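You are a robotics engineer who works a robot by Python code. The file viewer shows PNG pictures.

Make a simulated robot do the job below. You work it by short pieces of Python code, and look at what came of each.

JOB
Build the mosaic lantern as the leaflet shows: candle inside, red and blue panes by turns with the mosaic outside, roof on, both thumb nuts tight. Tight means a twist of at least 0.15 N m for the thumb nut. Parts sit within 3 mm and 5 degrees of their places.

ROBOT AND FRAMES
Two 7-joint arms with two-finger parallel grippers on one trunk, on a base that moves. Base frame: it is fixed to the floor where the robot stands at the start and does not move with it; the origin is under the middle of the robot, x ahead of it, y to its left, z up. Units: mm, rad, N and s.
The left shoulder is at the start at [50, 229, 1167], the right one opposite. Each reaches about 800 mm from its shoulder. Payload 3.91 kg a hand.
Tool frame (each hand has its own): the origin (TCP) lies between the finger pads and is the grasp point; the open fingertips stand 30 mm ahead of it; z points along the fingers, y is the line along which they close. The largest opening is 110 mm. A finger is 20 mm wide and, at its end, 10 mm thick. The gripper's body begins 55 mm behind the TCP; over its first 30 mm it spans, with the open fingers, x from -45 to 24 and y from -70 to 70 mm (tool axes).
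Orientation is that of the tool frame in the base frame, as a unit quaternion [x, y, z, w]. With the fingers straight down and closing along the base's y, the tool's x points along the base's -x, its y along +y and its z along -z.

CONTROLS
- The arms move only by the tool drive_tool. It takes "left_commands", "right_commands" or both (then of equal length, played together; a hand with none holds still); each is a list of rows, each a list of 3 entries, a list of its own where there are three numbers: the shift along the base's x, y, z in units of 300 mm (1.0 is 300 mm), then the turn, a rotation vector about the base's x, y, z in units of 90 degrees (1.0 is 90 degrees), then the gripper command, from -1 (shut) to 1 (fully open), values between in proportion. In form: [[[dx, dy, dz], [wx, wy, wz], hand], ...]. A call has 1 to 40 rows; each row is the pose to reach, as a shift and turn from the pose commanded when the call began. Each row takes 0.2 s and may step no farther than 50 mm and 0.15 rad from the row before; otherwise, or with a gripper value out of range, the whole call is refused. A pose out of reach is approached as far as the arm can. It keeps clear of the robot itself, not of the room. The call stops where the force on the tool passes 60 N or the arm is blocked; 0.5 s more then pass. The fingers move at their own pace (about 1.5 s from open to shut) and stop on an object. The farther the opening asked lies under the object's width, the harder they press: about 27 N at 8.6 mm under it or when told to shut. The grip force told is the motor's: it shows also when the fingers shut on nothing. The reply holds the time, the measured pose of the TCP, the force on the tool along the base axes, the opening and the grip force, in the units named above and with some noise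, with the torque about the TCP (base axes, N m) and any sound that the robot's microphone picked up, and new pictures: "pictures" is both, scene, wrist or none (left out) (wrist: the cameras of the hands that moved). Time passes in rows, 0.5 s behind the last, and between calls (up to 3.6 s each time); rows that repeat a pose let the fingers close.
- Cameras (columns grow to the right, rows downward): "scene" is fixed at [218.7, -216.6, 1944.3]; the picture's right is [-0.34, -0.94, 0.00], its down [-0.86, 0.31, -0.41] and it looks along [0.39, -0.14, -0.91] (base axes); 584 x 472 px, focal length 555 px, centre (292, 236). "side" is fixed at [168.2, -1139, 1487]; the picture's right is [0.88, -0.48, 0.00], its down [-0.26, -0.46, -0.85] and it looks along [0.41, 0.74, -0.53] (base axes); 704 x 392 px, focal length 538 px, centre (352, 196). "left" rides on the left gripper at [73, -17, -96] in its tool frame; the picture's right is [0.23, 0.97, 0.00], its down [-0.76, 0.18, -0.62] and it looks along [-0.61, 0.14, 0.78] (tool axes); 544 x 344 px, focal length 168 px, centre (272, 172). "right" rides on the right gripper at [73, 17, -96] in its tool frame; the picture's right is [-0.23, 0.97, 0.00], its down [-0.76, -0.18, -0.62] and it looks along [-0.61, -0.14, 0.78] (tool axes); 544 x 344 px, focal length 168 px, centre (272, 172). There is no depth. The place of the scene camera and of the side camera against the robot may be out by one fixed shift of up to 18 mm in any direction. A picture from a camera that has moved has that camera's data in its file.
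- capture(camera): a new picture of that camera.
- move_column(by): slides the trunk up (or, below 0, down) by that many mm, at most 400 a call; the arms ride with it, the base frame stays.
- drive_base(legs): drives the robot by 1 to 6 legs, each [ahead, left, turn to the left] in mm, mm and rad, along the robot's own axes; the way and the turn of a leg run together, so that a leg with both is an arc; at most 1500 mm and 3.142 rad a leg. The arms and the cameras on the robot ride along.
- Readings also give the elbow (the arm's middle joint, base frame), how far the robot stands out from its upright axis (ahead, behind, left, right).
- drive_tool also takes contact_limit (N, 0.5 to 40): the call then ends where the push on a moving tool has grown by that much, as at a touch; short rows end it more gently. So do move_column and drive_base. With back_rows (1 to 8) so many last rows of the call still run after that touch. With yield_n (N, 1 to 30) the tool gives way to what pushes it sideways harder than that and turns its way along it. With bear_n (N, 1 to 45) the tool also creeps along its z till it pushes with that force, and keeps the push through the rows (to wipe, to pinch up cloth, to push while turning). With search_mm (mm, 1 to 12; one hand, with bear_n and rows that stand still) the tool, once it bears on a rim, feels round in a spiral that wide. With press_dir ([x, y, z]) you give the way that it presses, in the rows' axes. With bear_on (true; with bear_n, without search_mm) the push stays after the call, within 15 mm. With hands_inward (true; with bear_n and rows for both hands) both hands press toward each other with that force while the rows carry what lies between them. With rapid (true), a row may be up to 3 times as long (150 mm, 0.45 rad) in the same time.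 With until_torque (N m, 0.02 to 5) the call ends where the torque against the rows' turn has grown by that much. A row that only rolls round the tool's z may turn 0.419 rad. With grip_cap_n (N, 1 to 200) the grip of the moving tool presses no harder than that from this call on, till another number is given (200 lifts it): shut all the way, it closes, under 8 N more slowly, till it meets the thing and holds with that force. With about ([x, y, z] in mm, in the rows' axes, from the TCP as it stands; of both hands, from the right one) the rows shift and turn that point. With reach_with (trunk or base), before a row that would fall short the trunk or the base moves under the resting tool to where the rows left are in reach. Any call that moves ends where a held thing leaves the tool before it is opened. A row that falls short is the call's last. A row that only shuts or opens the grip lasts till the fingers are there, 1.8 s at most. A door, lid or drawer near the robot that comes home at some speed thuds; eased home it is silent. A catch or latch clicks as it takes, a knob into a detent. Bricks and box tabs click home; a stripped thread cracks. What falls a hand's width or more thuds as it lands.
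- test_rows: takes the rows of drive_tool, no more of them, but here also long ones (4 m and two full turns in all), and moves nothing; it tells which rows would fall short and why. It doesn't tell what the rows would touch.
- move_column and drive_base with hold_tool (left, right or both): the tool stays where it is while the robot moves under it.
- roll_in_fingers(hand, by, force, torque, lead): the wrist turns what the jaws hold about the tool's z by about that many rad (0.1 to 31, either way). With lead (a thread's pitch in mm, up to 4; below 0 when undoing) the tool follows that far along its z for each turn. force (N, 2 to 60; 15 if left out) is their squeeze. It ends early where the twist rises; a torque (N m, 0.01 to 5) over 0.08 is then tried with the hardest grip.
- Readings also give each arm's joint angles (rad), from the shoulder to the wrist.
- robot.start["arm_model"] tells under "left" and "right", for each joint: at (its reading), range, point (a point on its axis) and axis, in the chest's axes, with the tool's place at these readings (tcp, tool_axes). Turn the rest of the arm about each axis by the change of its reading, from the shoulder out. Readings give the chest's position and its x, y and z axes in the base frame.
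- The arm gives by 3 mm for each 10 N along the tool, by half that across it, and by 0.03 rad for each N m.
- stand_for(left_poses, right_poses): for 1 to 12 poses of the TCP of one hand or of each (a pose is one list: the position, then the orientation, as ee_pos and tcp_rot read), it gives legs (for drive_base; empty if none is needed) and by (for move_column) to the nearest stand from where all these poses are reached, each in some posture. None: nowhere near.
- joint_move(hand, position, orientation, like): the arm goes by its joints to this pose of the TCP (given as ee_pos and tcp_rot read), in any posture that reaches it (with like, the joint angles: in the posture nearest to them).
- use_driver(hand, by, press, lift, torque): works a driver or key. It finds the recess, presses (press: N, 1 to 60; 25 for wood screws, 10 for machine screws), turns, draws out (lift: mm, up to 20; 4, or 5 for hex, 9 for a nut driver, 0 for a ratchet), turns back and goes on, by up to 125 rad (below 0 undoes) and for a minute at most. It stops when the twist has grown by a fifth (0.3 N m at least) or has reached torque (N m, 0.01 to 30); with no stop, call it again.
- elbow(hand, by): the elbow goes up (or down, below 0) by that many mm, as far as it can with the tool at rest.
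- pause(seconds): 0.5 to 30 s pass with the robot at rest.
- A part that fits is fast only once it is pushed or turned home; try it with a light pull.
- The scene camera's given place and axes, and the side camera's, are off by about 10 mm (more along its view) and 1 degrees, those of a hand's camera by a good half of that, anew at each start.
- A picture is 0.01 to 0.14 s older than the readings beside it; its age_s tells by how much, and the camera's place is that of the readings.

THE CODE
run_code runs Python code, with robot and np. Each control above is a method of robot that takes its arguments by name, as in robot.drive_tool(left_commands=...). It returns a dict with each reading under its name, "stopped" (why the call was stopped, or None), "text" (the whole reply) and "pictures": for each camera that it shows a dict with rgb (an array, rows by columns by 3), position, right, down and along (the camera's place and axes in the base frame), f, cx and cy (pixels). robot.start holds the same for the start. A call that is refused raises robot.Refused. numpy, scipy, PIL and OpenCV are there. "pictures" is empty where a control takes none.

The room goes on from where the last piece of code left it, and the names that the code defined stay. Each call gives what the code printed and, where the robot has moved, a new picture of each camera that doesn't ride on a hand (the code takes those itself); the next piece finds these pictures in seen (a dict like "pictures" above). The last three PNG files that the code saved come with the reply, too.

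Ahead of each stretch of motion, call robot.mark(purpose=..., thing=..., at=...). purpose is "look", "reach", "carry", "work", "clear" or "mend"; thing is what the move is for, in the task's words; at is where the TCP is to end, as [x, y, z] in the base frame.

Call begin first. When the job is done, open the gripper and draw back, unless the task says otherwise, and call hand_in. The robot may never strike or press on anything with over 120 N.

Request:
begin()

```text
The code runs in /workdir/runs/start0.
t: 0.0
left_ee_pos: [416.9, -2.3, 1121.8]
left_tcp_rot: [-0.001, 1.0, 0.0, 0.0]
left_wrist_force: [0.2, 0.3, 0.4]
left_wrist_torque: [0.03, 0.01, 0.02]
left_width: 110.2
left_grip_force: 0.1
left_joint angles: [1.993, 0.244, -1.625, 1.583, -1.162, 1.614, -1.805]
left_elbow: [330.0, 282.6, 1291.9]
right_ee_pos: [163.4, -571.3, 1123.9]
right_tcp_rot: [0.0, 1.0, -0.001, 0.0]
right_wrist_force: [-0.7, -0.1, -0.4]
right_wrist_torque: [-0.01, 0.0, 0.03]
right_width: 110.2
right_grip_force: 0.0
right_joint angles: [1.977, 0.223, 1.276, 1.892, 1.133, 1.623, 0.955]
right_elbow: [323.7, -314.2, 1292.4]
trunk travel left (down, up): [-387.0, 116.0]
robot x, y, heading: [-1.2, -1.8, -0.004]
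stands out: [462.0, 295.0, 340.0, 641.0]
chest position: [0.9, 0.1, 1167.0]
chest axes: [[1.0, 0.0, 0.0], [0.0, 1.0, 0.0], [0.0, 0.0, 1.0]]
at 0 s; pictures: scene, side
```

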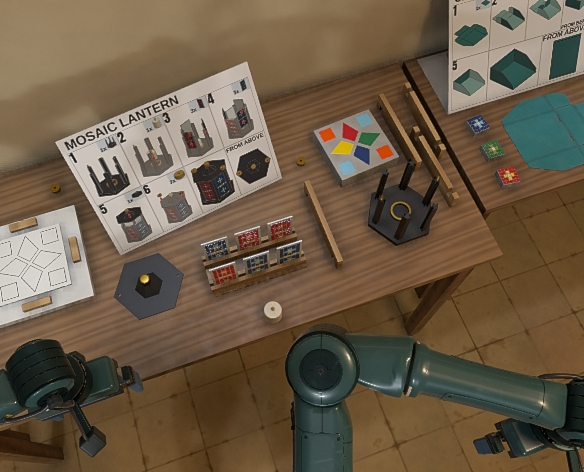

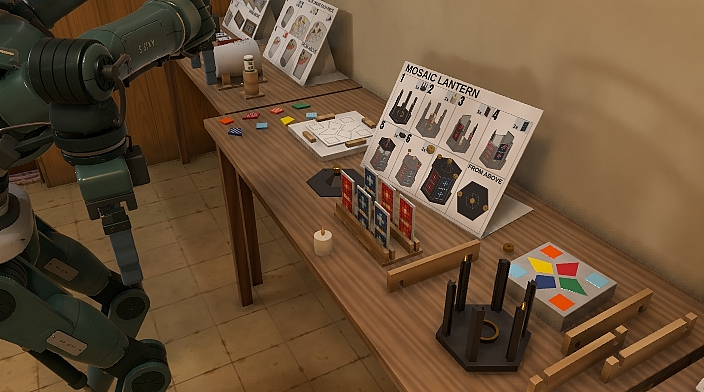

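```python
from PIL import Image
import json
print(robot.start.keys())
print(robot.start['text'])
print(robot.start['arm_model'])
for k,v in robot.start['pictures'].items():
    print(k,{a:b for a,b in v.items() if a!='rgb'})
def crop(p,box,s,name):
    im=Image.fromarray(p['rgb'] if isinstance(p,dict) else p).crop(box)
    im=im.resize((int(im.width*s),int(im.height*s)),Image.LANCZOS); im.save(name)
P=robot.start['pictures']
crop(P['scene'],(45,50,295,260),5,'a.png')
crop(P['side'],(350,50,550,245),6,'b.png')
```

```text
dict_keys(['stopped', 'text', 't', 'left_ee_pos', 'left_tcp_rot', 'left_wrist_force', 'left_wrist_torque', 'left_width', 'left_grip_force', 'left_joint angles', 'left_elbow', 'right_ee_pos', 'right_tcp_rot', 'right_wrist_force', 'right_wrist_torque', 'right_width', 'right_grip_force', 'right_joint angles', 'right_elbow', 'trunk travel left (down, up)', 'robot x, y, heading', 'stands out', 'chest position', 'chest axes', 'pictures', 'arm_model'])
t: 0.0
left_ee_pos: [416.9, -2.3, 1121.8]
left_tcp_rot: [-0.001, 1.0, 0.0, 0.0]
left_wrist_force: [0.2, 0.3, 0.4]
left_wrist_torque: [0.03, 0.01, 0.02]
left_width: 110.2
left_grip_force: 0.1
left_joint angles: [1.993, 0.244, -1.625, 1.583, -1.162, 1.614, -1.805]
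left_elbow: [330.0, 282.6, 1291.9]
right_ee_pos: [163.4, -571.3, 1123.9]
right_tcp_rot: [0.0, 1.0, -0.001, 0.0]
right_wrist_force: [-0.7, -0.1, -0.4]
right_wrist_torque: [-0.01, 0.0, 0.03]
right_width: 110.2
right_grip_force: 0.0
right_joint angles: [1.977, 0.223, 1.276, 1.892, 1.133, 1.623, 0.955]
right_elbow: [323.7, -314.2, 1292.4]
trunk travel left (down, up): [-387.0, 116.0]
robot x, y, heading: [-1.2, -1.8, -0.004]
stands out: [462.0, 295.0, 340.0, 641.0]
chest position: [0.9, 0.1, 1167.0]
chest axes: [[1.0, 0.0, 0.0], [0.0, 1.0, 0.0], [0.0, 0.0, 1.0]]
{'left': {'at': [1.99264, 0.2447, -1.6249, 1.58266, -1.16152, 1.6153, -1.80397], 'range': [[-1.15192, 2.96706], [-0.40143, 2.56563], [-2.56563, 2.56563], [0.03491, 2.51327], [-2.86234, 2.86234], [-2.00713, 2.00713], [-3.00197, 3.00197]], 'point': [[50.0, 164.6, 0.0], [50.0, 229.0, 0.0], [132.3, 251.5, 36.9], [329.3, 284.7, 124.2], [369.3, 196.1, 136.4], [416.7, -2.1, 145.6], [416.7, -2.2, 90.6]], 'axis': [[0.0, -1.0, 0.0], [-0.4095, 0.0, 0.9123], [-0.8851, -0.2423, -0.3973], [0.3969, 0.0524, -0.9163], [-0.2323, 0.9716, -0.0451], [0.9726, 0.2326, 0.0004], [-0.0005, 0.0005, 1.0]], 'slides': [False, False, False, False, False, False, False], 'tcp': [416.8, -2.2, -44.4], 'tool_axes': [[-1.0, -0.0016, -0.0005], [-0.0016, 1.0, -0.0005], [0.0005, -0.0005, -1.0]]}, 'right': {'at': [1.97676, 0.2234, 1.27531, 1.89159, 1.13289, 1.62385, 0.95539], 'range': [[-1.15192, 2.96706], [-0.40143, 2.56563], [-2.56563, 2.56563], [0.03491, 2.51327], [-2.86234, 2.86234], [-2.00713, 2.00713], [-3.00197, 3.00197]], 'point': [[50.0, -164.6, 0.0], [50.0, -229.0, 0.0], [133.3, -249.6, 35.8], [321.5, -316.3, 123.0], [281.3, -404.7, 136.6], [163.7, -571.1, 147.5], [163.7, -571.1, 92.5]], 'axis': [[0.0, -1.0, 0.0], [0.3948, 0.0, -0.9187], [0.8959,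 -0.2215, 0.385], [0.3184, -0.284, -0.9044], [-0.5764, -0.8155, 0.0531], [0.8166, -0.5772, -0.0001], [-0.0001, 0.0, -1.0]], 'slides': [False, False, False, False, False, False, False], 'tcp': [163.7, -571.1, -42.5], 'tool_axes': [[-1.0, -0.0001, 0.0001], [-0.0001, 1.0, 0.0], [-0.0001, 0.0, -1.0]]}}
scene {'position': array([ 218.7, -216.6, 1944.3]), 'right': array([-0.3439, -0.939 ,  0.    ]), 'down': array([-0.8563,  0.3136, -0.4104]), 'along': array([ 0.3853, -0.1411, -0.9119]), 'f': 554.8, 'cx': 292.0, 'cy': 236.0, 'age_s': 0.098}
right {'position': array([  91.7, -554.7, 1219.2]), 'right': array([ 2.276e-01,  9.738e-01, -6.000e-04]), 'down': array([ 0.762 , -0.1777,  0.6227]), 'along': array([ 0.6063, -0.1421, -0.7824]), 'f': 167.7, 'cx': 272.0, 'cy': 172.0, 'age_s': 0.05}
left {'position': array([ 342.7,  -19.5, 1218.1]), 'right': array([-2.302e-01,  9.732e-01, -3.000e-04]), 'down': array([0.7603, 0.1801, 0.6241]), 'along': array([ 0.6074,  0.1434, -0.7813]), 'f': 167.7, 'cx': 272.0, 'cy': 172.0, 'age_s': 0.033}
side {'position': array([  168.2, -1139. ,  1487. ]), 'right': array([ 0.875 , -0.4841,  0.    ]), 'down': array([-0.2559, -0.4625, -0.8489]), 'along': array([ 0.411 ,  0.7428, -0.5286]), 'f': 538.5, 'cx': 352.0, 'cy': 196.0, 'age_s': 0.082}
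at 0 s; pictures: a.png, b.png
```

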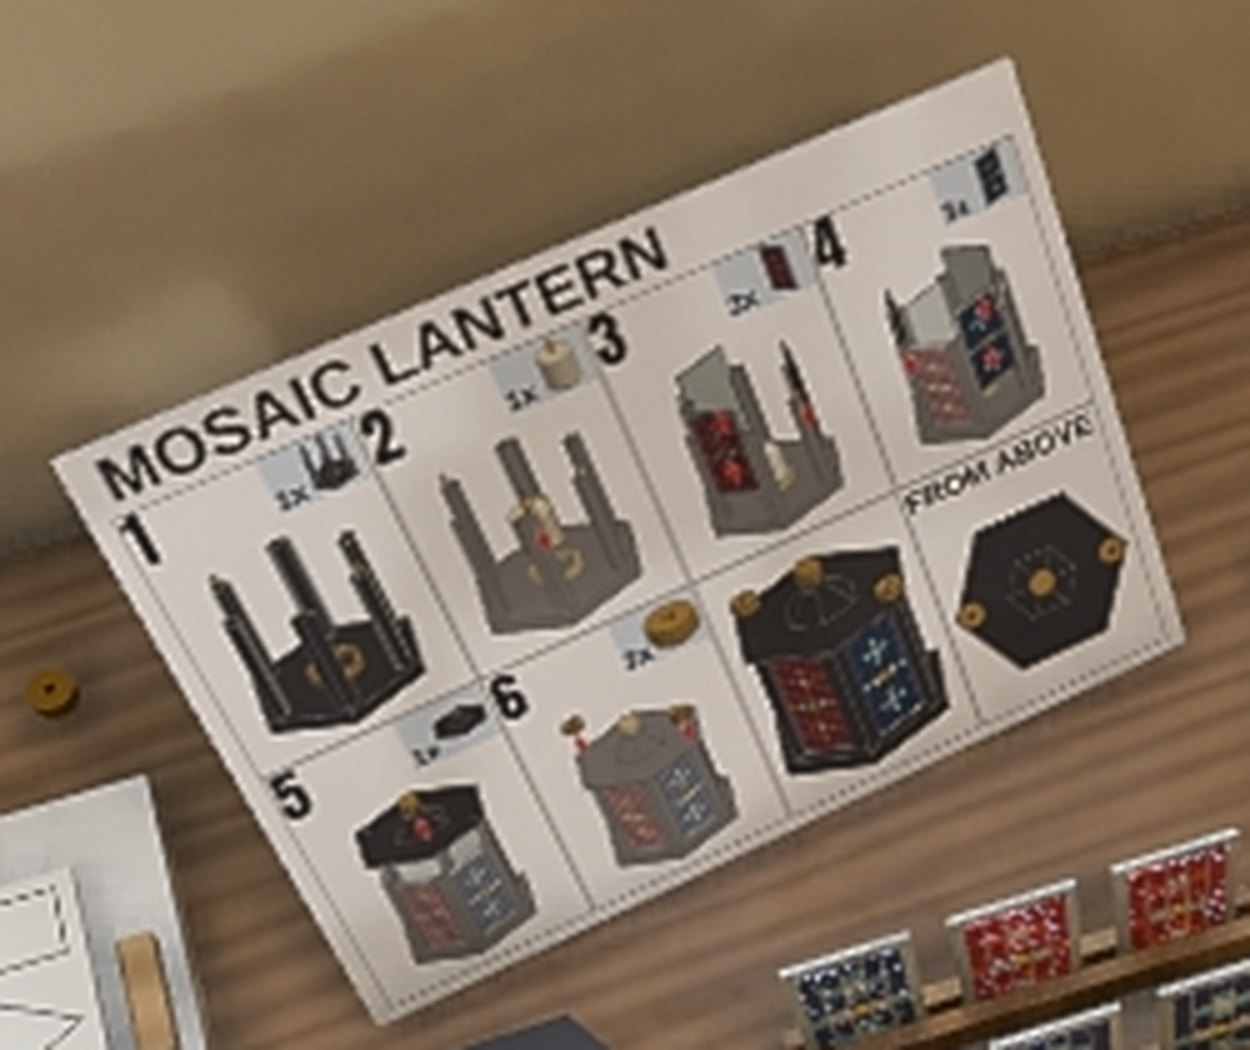

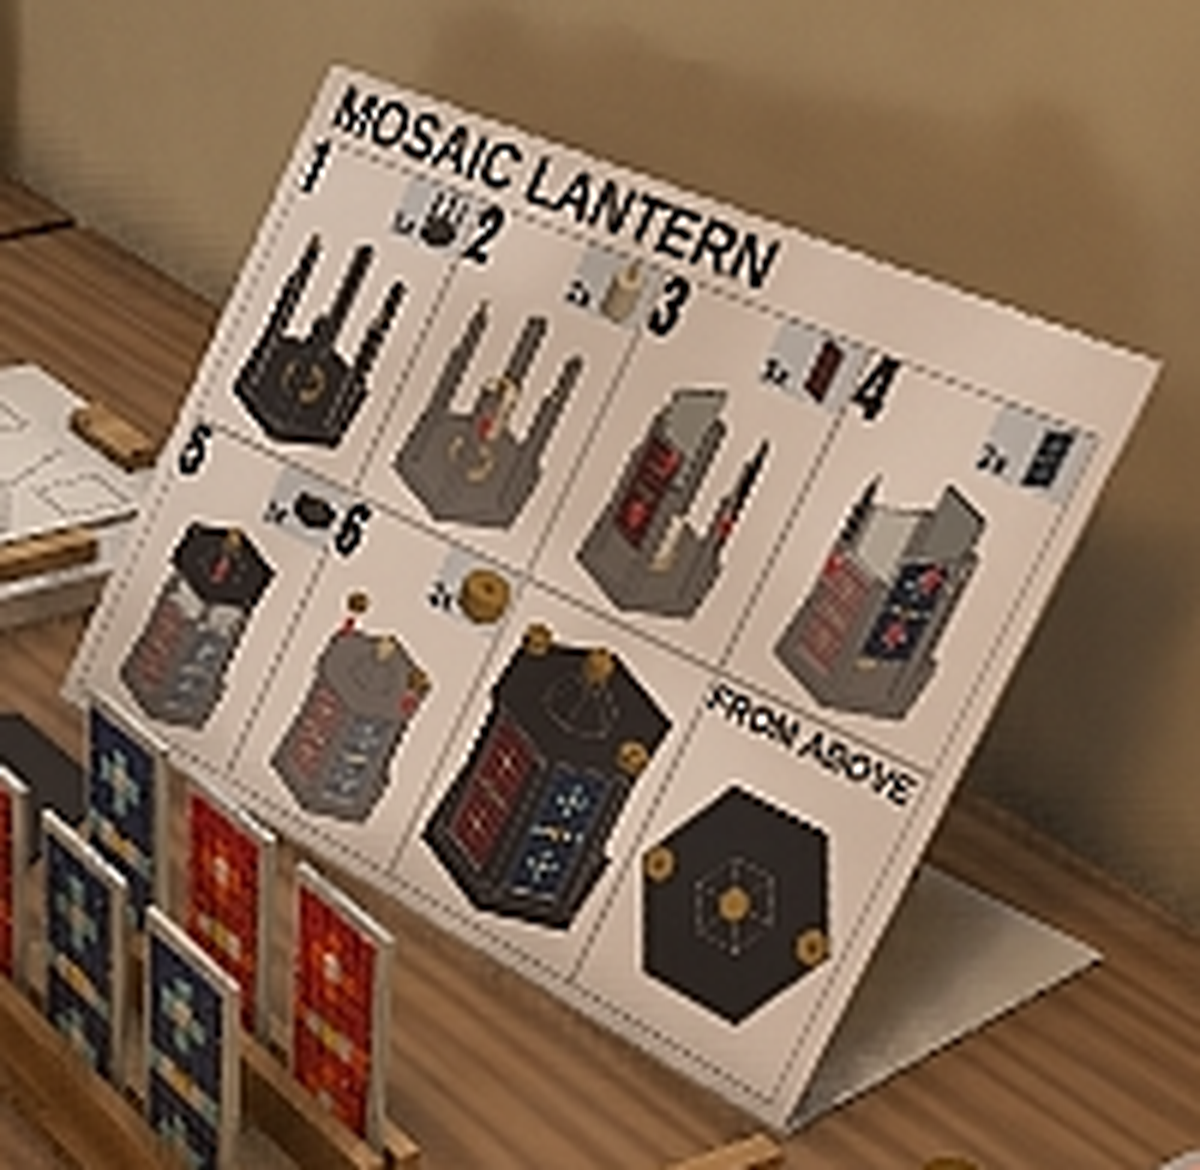

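```python
crop(P['scene'],(340,130,470,260),8,'a.png')
crop(P['side'],(420,230,560,380),7,'b.png')
crop(P['scene'],(105,200,335,335),6,'c.png')
```

```text
at 0 s; pictures: a.png, b.png, c.png
```

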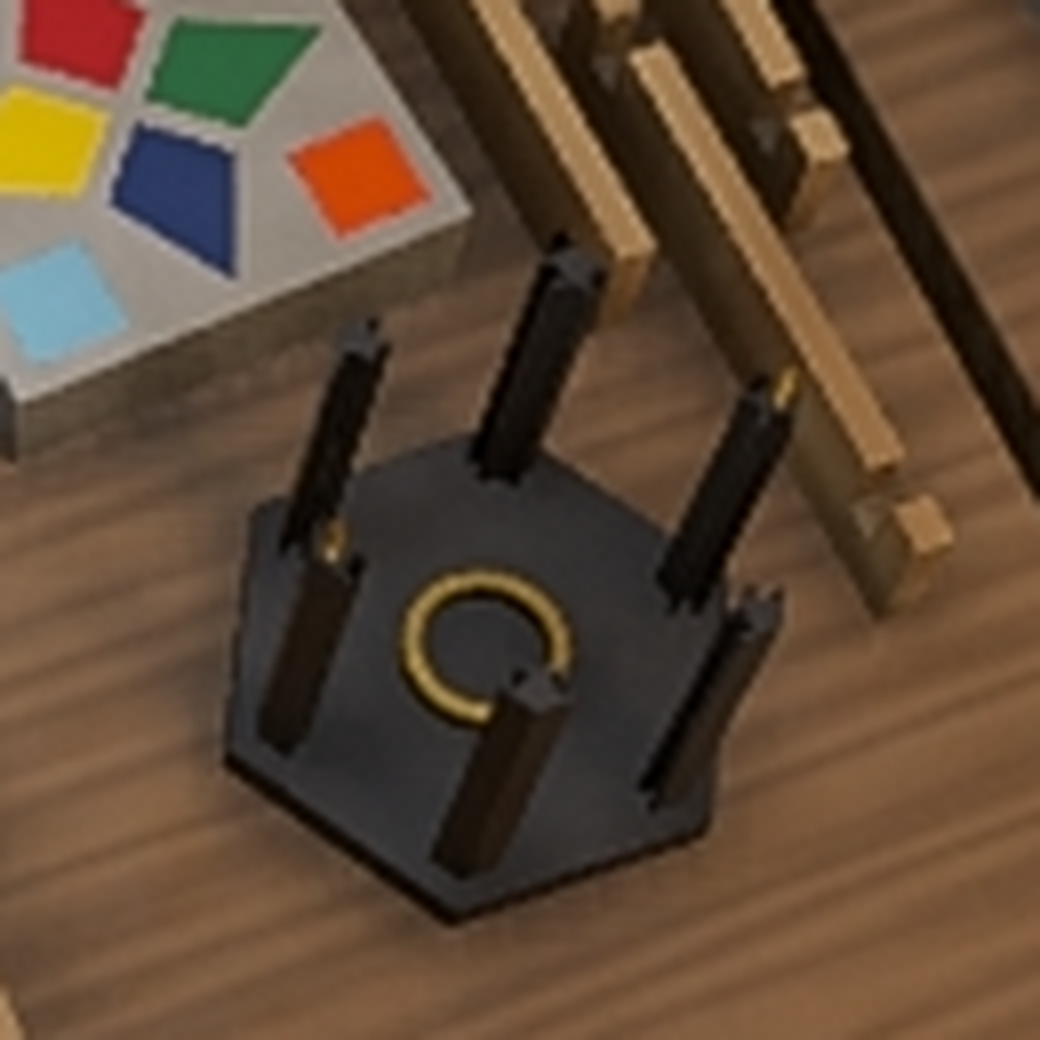

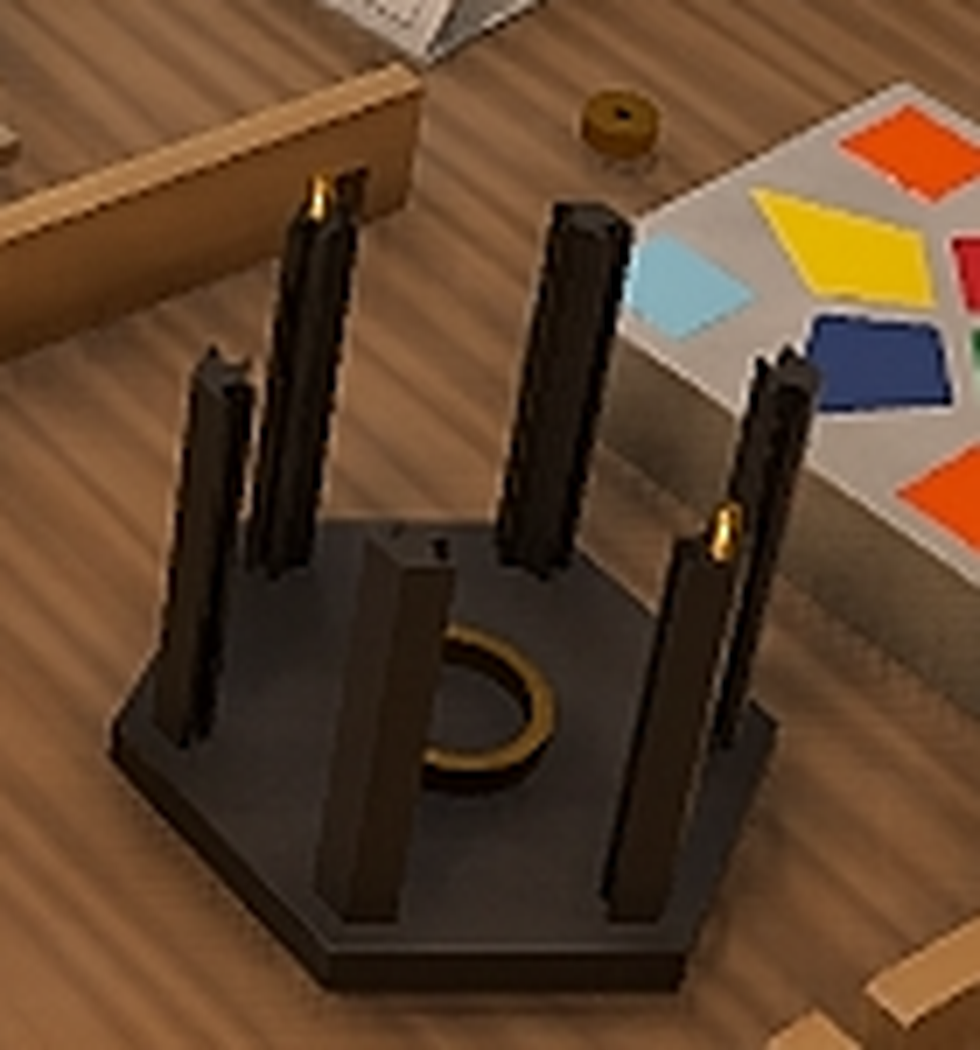

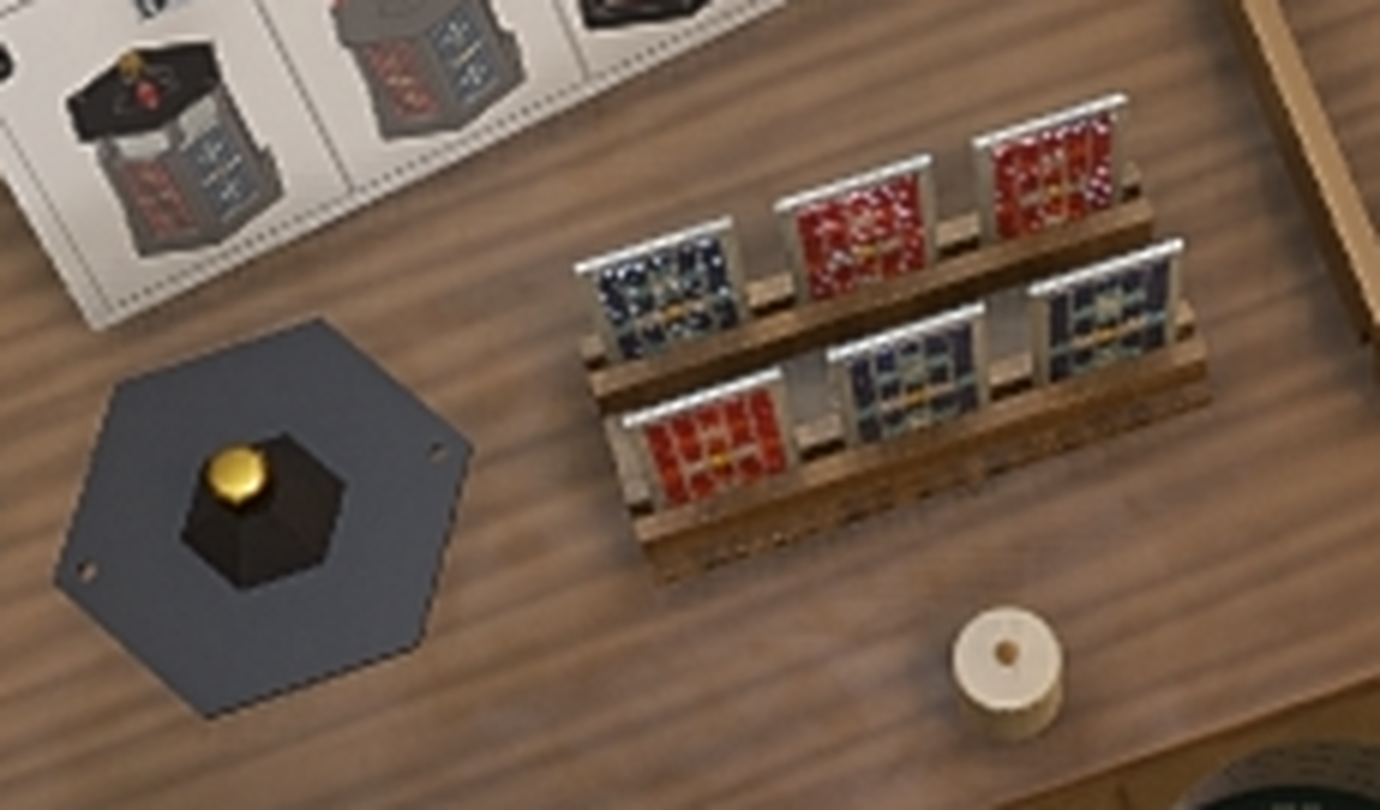

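```python
crop(P['side'],(295,150,445,290),7,'a.png')
crop(P['left'],(0,0,544,344),2.5,'b.png')
crop(P['right'],(0,0,544,344),2.5,'c.png')
```

```text
at 0 s; pictures: a.png, b.png, c.png
```

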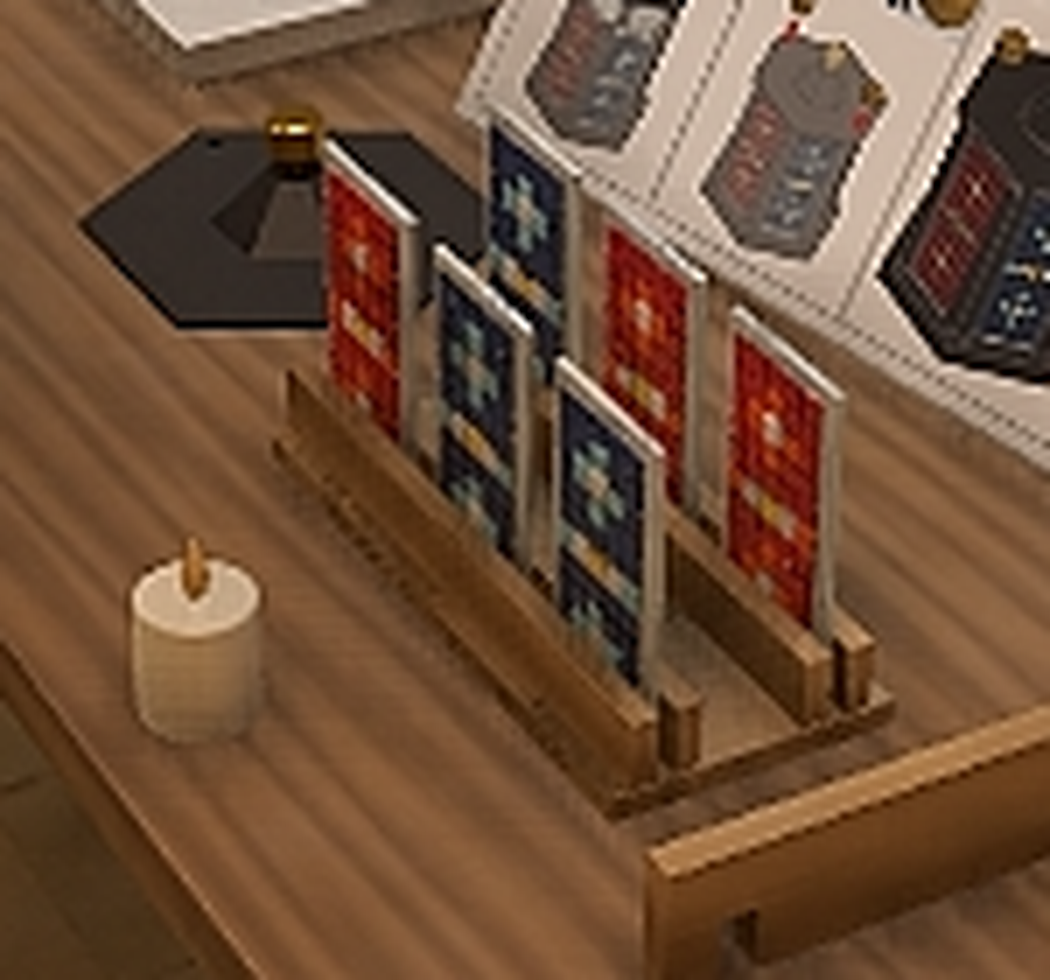

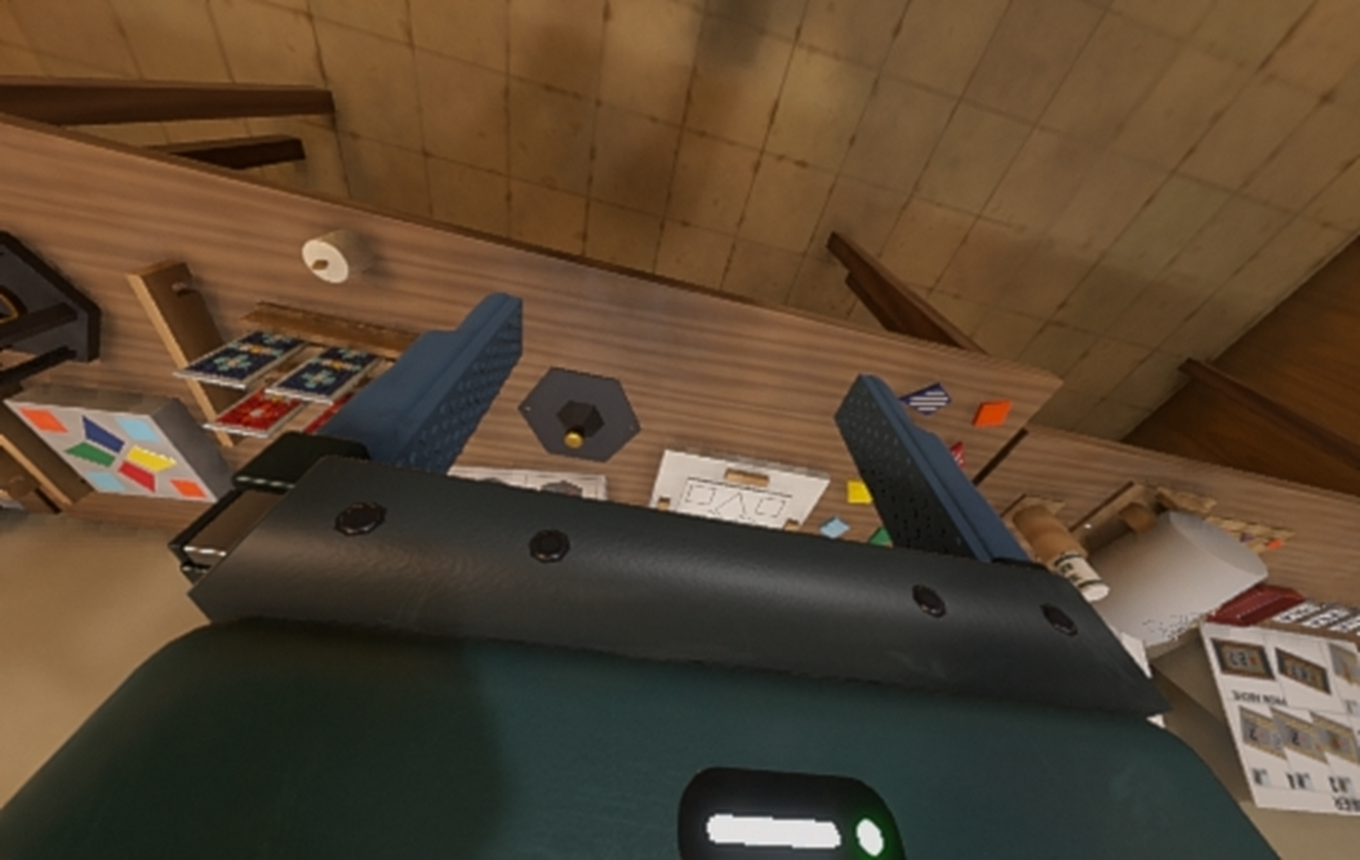

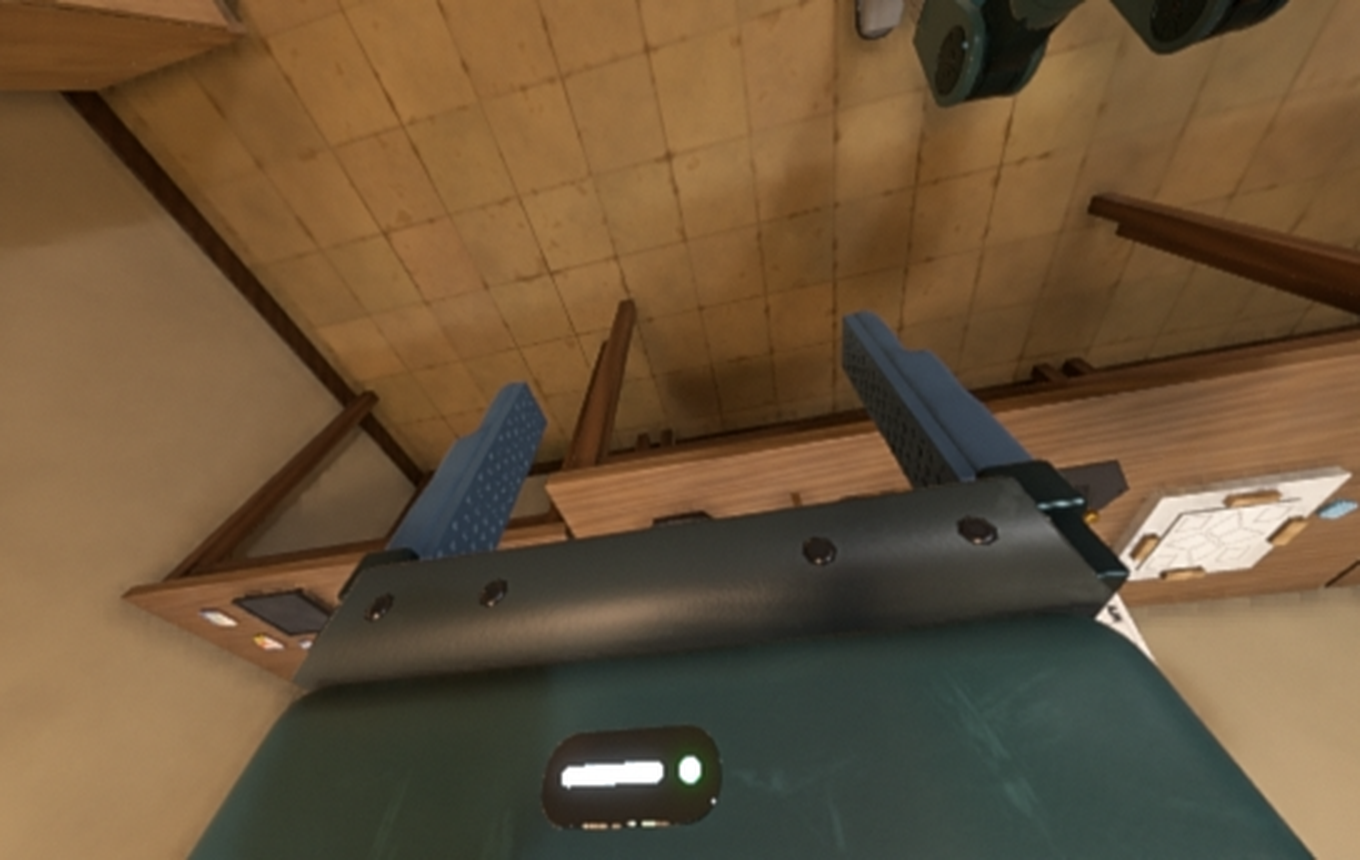

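```python
from scipy.spatial.transform import Rotation as R, Slerp
from scipy.optimize import least_squares
import cv2, pickle
def cap(cam,n=6):
    acc=None
    for i in range(n):
        r=robot.capture(camera=cam); p=r['pictures'][cam]
        acc=p['rgb'].astype(float) if acc is None else acc+p['rgb']
    q=dict(p); q['rgbf']=acc/n; q['rgb']=np.clip(acc/n+.5,0,255).astype(np.uint8); q['r']={k:v for k,v in r.items() if k!='pictures'}
    return q
S=cap('scene',10); D=cap('side',10); L0=cap('left',6); R0=cap('right',6)
print(S['r']['text'])
def ray(p,uv):
    d=p['along']+p['right']*(uv[0]-p['cx'])/p['f']+p['down']*(uv[1]-p['cy'])/p['f']
    return np.array(p['position'],float), d/np.linalg.norm(d)
def proj(p,X):
    d=np.array(X,float)-p['position']; z=d@p['along']
    return np.stack([p['cx']+p['f']*(d@p['right'])/z, p['cy']+p['f']*(d@p['down'])/z],-1)
def tri(*obs):
    A=np.zeros((3,3));b=np.zeros(3)
    for p,uv in obs:
        o,d=ray(p,uv);M=np.eye(3)-np.outer(d,d);A+=M;b+=M@o
    X=np.linalg.solve(A,b)
    return X.round(1),[round(float(np.linalg.norm(np.cross(X-ray(p,uv)[0],ray(p,uv)[1]))),1) for p,uv in obs]
def onz(p,uv,z):
    o,d=ray(p,uv); return o+d*(z-o[2])/d[2]
sa=lambda x,y:(340+x/8,130+y/8); db=lambda x,y:(420+x/7,230+y/7)
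sc=lambda x,y:(105+x/6,200+y/6); dc=lambda x,y:(295+x/7,150+y/7)
pts={'studA':(sa(333,527),db(322,178)),'studB':(sa(790,372),db(728,508)),
'ring':(sa(487,645),db(470,697)),
'corner_near':(sa(452,908),db(113,725)),
'corner2':(sa(712,820),db(330,950)),
'candletop':(sc(1007,657),dc(196,597)),
'knob':(sc(237,472),dc(293,120)),
'pane f1 L':(sc(623,420),dc(326,143)),'pane f1 R':(sc(780,372),dc(415,222)),
'pane f3 R':(sc(1184,243),dc(660,455)),'pane b3 R':(sc(1128,98),dc(842,400)),
'nutR':((300.8,160.5),db(620,113))}
for k,(a,b) in pts.items(): print(k,tri((S,a),(D,b)))
crop(S,(0,0,584,472),2.5,'a.png');crop(D,(0,0,704,392),2.2,'b.png')
```

```text
taken
studA (array([ 687.4, -591.2,  907.2]), [7.9, 7.9])
studB (array([ 688.8, -726.7,  908.1]), [8.8, 8.8])
ring (array([ 691.2, -660.9,  789.1]), [10.5, 10.5])
corner_near (array([ 618.3, -617.8,  779. ]), [7.1, 7.1])
corner2 (array([ 618.6, -700.4,  779.6]), [8.2, 8.2])
candletop (array([ 557.8, -296.7,  809.7]), [5.8, 5.8])
knob (array([715.3, -59.3, 818.1]), [5.8, 5.8])
pane f1 L (array([ 656.7, -196.8,  891.4]), [5.8, 5.8])
pane f1 R (array([ 657.1, -252.4,  889.7]), [7.1, 7.1])
pane f3 R (array([ 654.9, -398.8,  889.1]), [7.0, 7.0])
pane b3 R (array([ 715.1, -400.4,  888.9]), [7.9, 7.9])
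nutR (array([ 902.8, -490.5,  780.5]), [8.5, 8.5])
at 0 s; pictures: a.png, b.png
```

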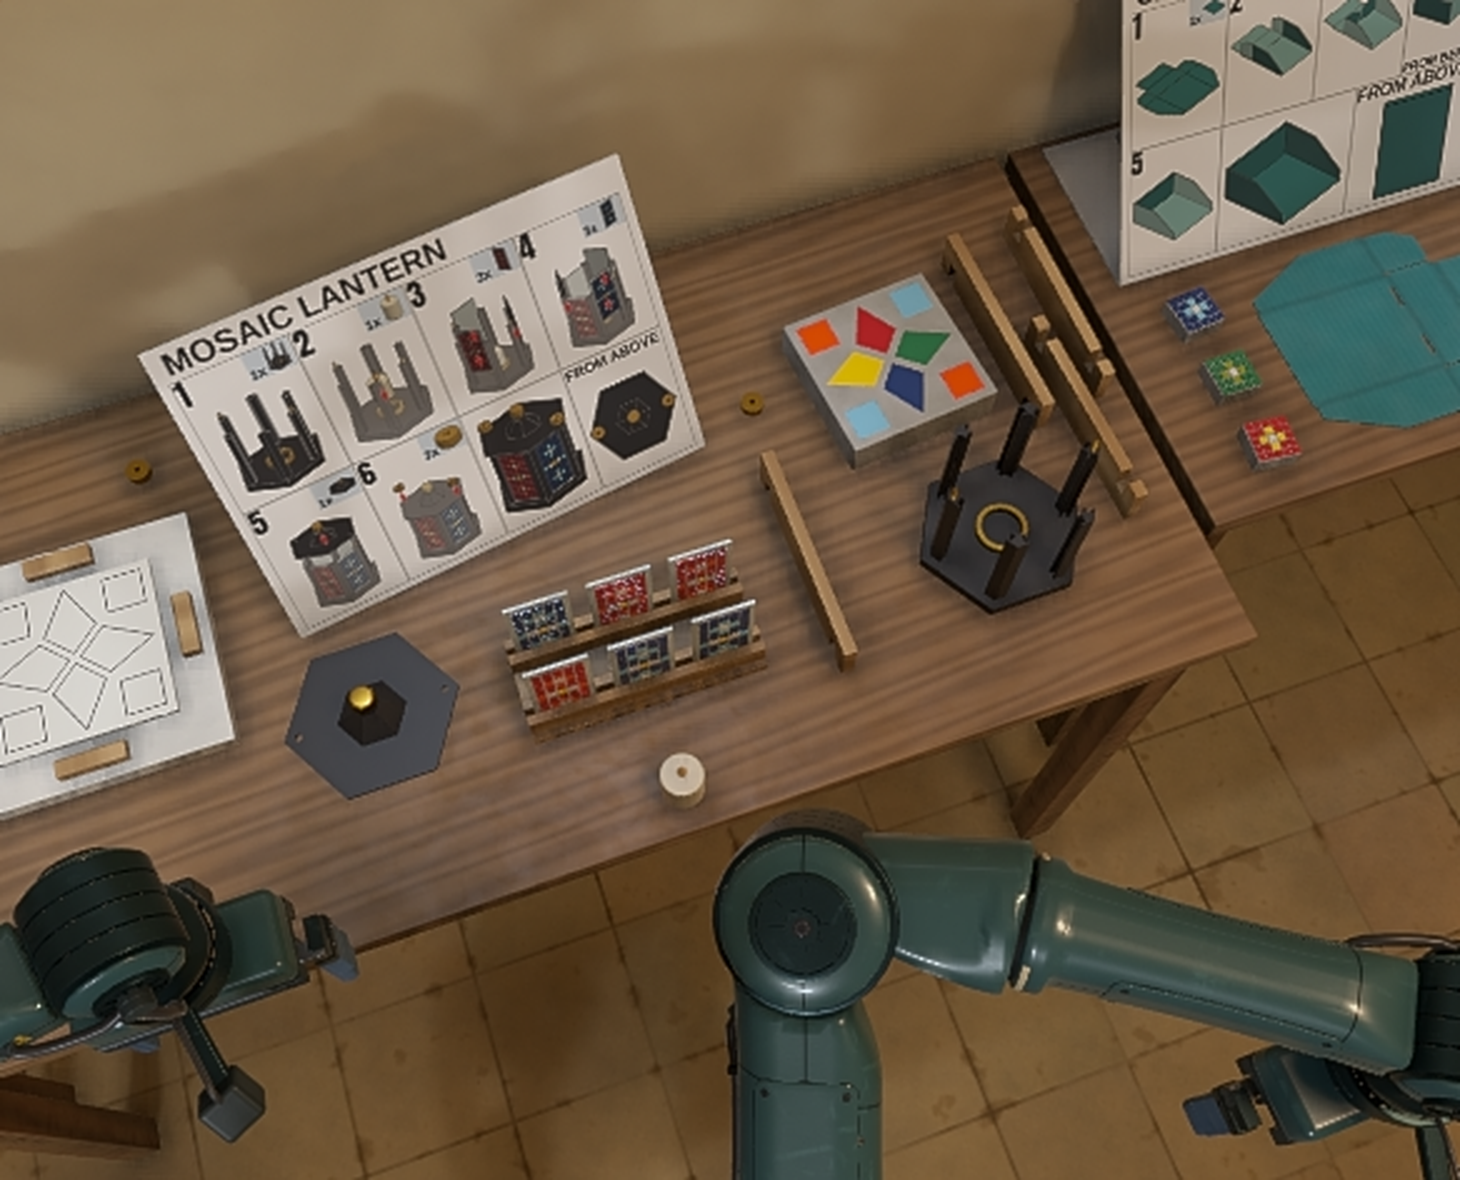

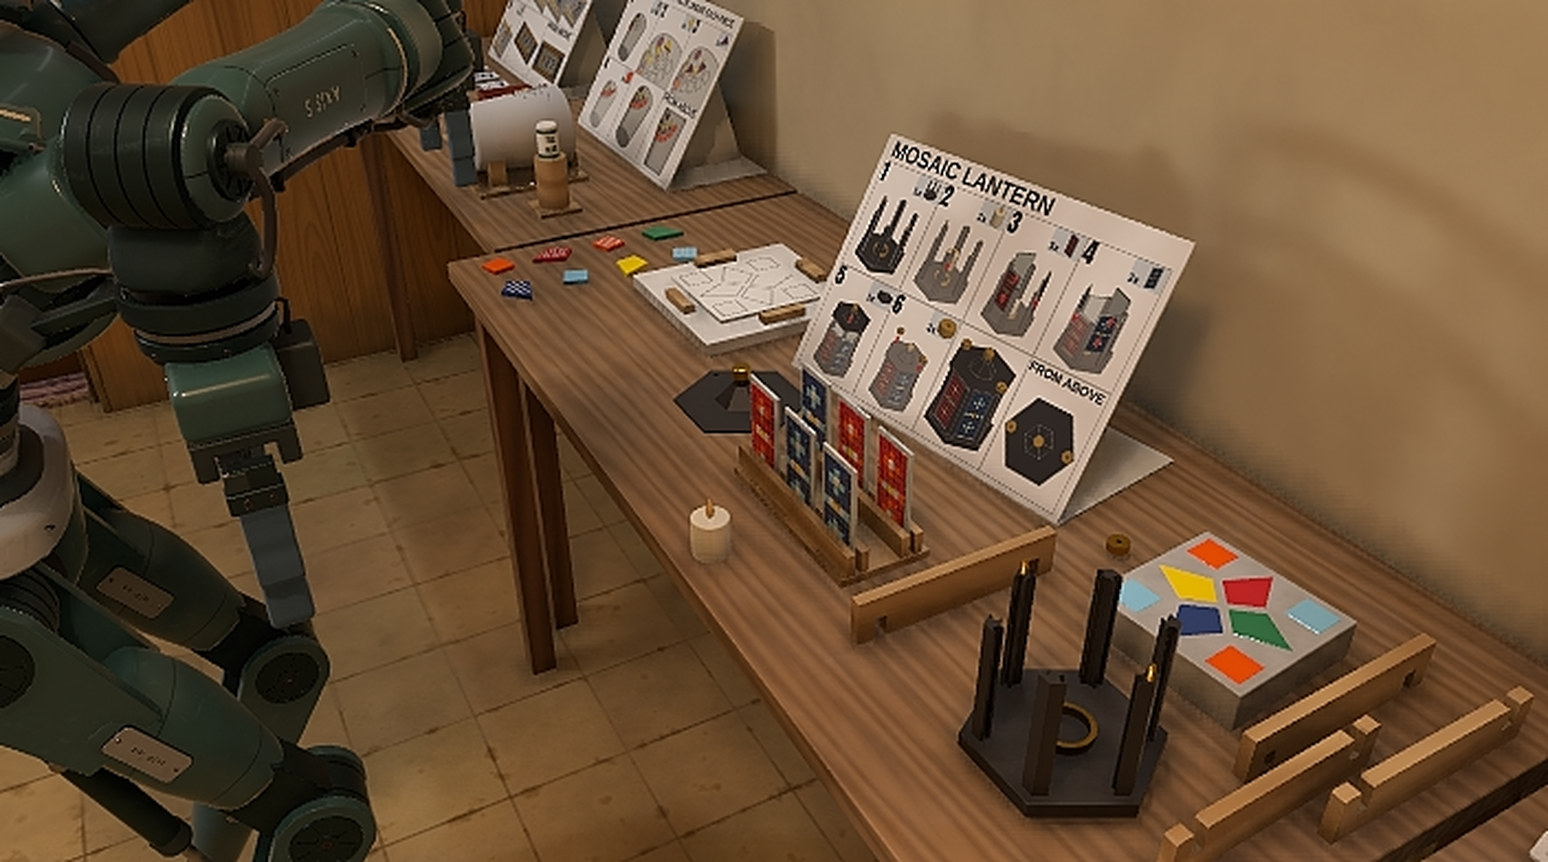

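```python
s25=lambda x,y:(x/2.5,y/2.5); d22=lambda x,y:(x/2.2,y/2.2)
print('nutL',onz(S,s25(139,468),780), 'nutR',onz(S,s25(752,402),780))
for k,(a,b) in {'leafTL':(s25(138,356),d22(891,135)),'leafTR':(s25(617,154),d22(1195,243)),'leafBR':(s25(705,444),d22(1057,521)),'leafBL':(s25(303,637),d22(794,364)),
 'barnear':(s25(849,654),d22(856,598)),'barfar':(s25(768,454),d22(1052,528)),'tileNL':(s25(853,450),d22(1097,590)),'tileFL':(s25(783,328),d22(1208,532)),'tileNR':(s25(997,392),d22(1238,695))}.items(): print(k,tri((S,a),(D,b)))
print('table edge',onz(S,s25(360,946),768),onz(S,s25(1255,635),768),onz(S,s25(1000,160),768))
print('board',onz(S,s25(186,514),785),onz(S,s25(234,738),785))
def Rdown(yaw):  # yaw: rotation about z from the home orientation (tool x along -x)
    return R.from_euler('z',yaw,degrees=True)*R.from_quat([0,1,0,0])
def pose(p,yaw): return list(map(float,p))+list(Rdown(yaw).as_quat())
try:
    r=robot.stand_for(right_poses=[pose([558,-297,830],0),pose([715,-224,890],90),pose([715,-224,1020],90),pose([745,-660,1020],90),pose([717,-708,890],30),pose([715,-59,830],0),pose([688,-727,930],0)])
    print(r['text'])
    r=robot.stand_for(right_poses=[pose([558,-297,830],0),pose([745,-660,1020],90),pose([717,-708,890],30),pose([715,-59,830],0),pose([688,-727,930],0),pose([903,-490,800],0)])
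    print(r['text'])
    r=robot.stand_for(right_poses=[pose([1020,110,800],0)]);print(r['text'])
    r=robot.stand_for(left_poses=[pose([1020,110,800],0)]);print(r['text'])
except Exception as e: print(e)
crop(D,(0,60,220,392),4,'a.png')
```

```text
nutL [1025.85914256   91.05667092  780.        ] nutR [ 893.00644742 -486.50749056  780.        ]
leafTL (array([ 953.5,    4.6, 1038.3]), [6.1, 6.1])
leafTR (array([1020.1, -410.3, 1037.9]), [9.2, 9.2])
leafBR (array([ 875.5, -431.4,  776.9]), [8.8, 8.8])
leafBL (array([808.8, -18.1, 777.7]), [7.2, 7.2])
barnear (array([ 611. , -470.8,  814. ]), [8.0, 8.0])
barfar (array([ 824.2, -476.4,  815.6]), [9.4, 9.4])
tileNL (array([ 807.9, -556.8,  804.4]), [10.7, 10.7])
tileFL (array([ 958.3, -544. ,  805.9]), [10.0, 10.0])
tileNR (array([ 817.6, -711.2,  805.3]), [9.3, 9.3])
table edge [516.18021943   2.97305086 768.        ] [ 507.74427189 -834.93684361  768.        ] [1093.91813376 -847.89342483  768.        ]
board [957.88719687  57.1297339  785.        ] [724.43090442  60.16306622 785.        ]
legs: [[225.0, -225.0, 0.0], [0.0, 0.0, 0.524]]
by: 0.0
legs: [[225.0, -225.0, 0.0], [0.0, 0.0, 0.524]]
by: 0.0
legs: [[300.0, 75.0, 0.0], [0.0, 0.0, 1.571]]
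by: -200.0
legs: [[300.0, 150.0, 0.0], [0.0, 0.0, -1.571]]
by: -200.0
at 0 s; pictures: scene, side, a.png
```

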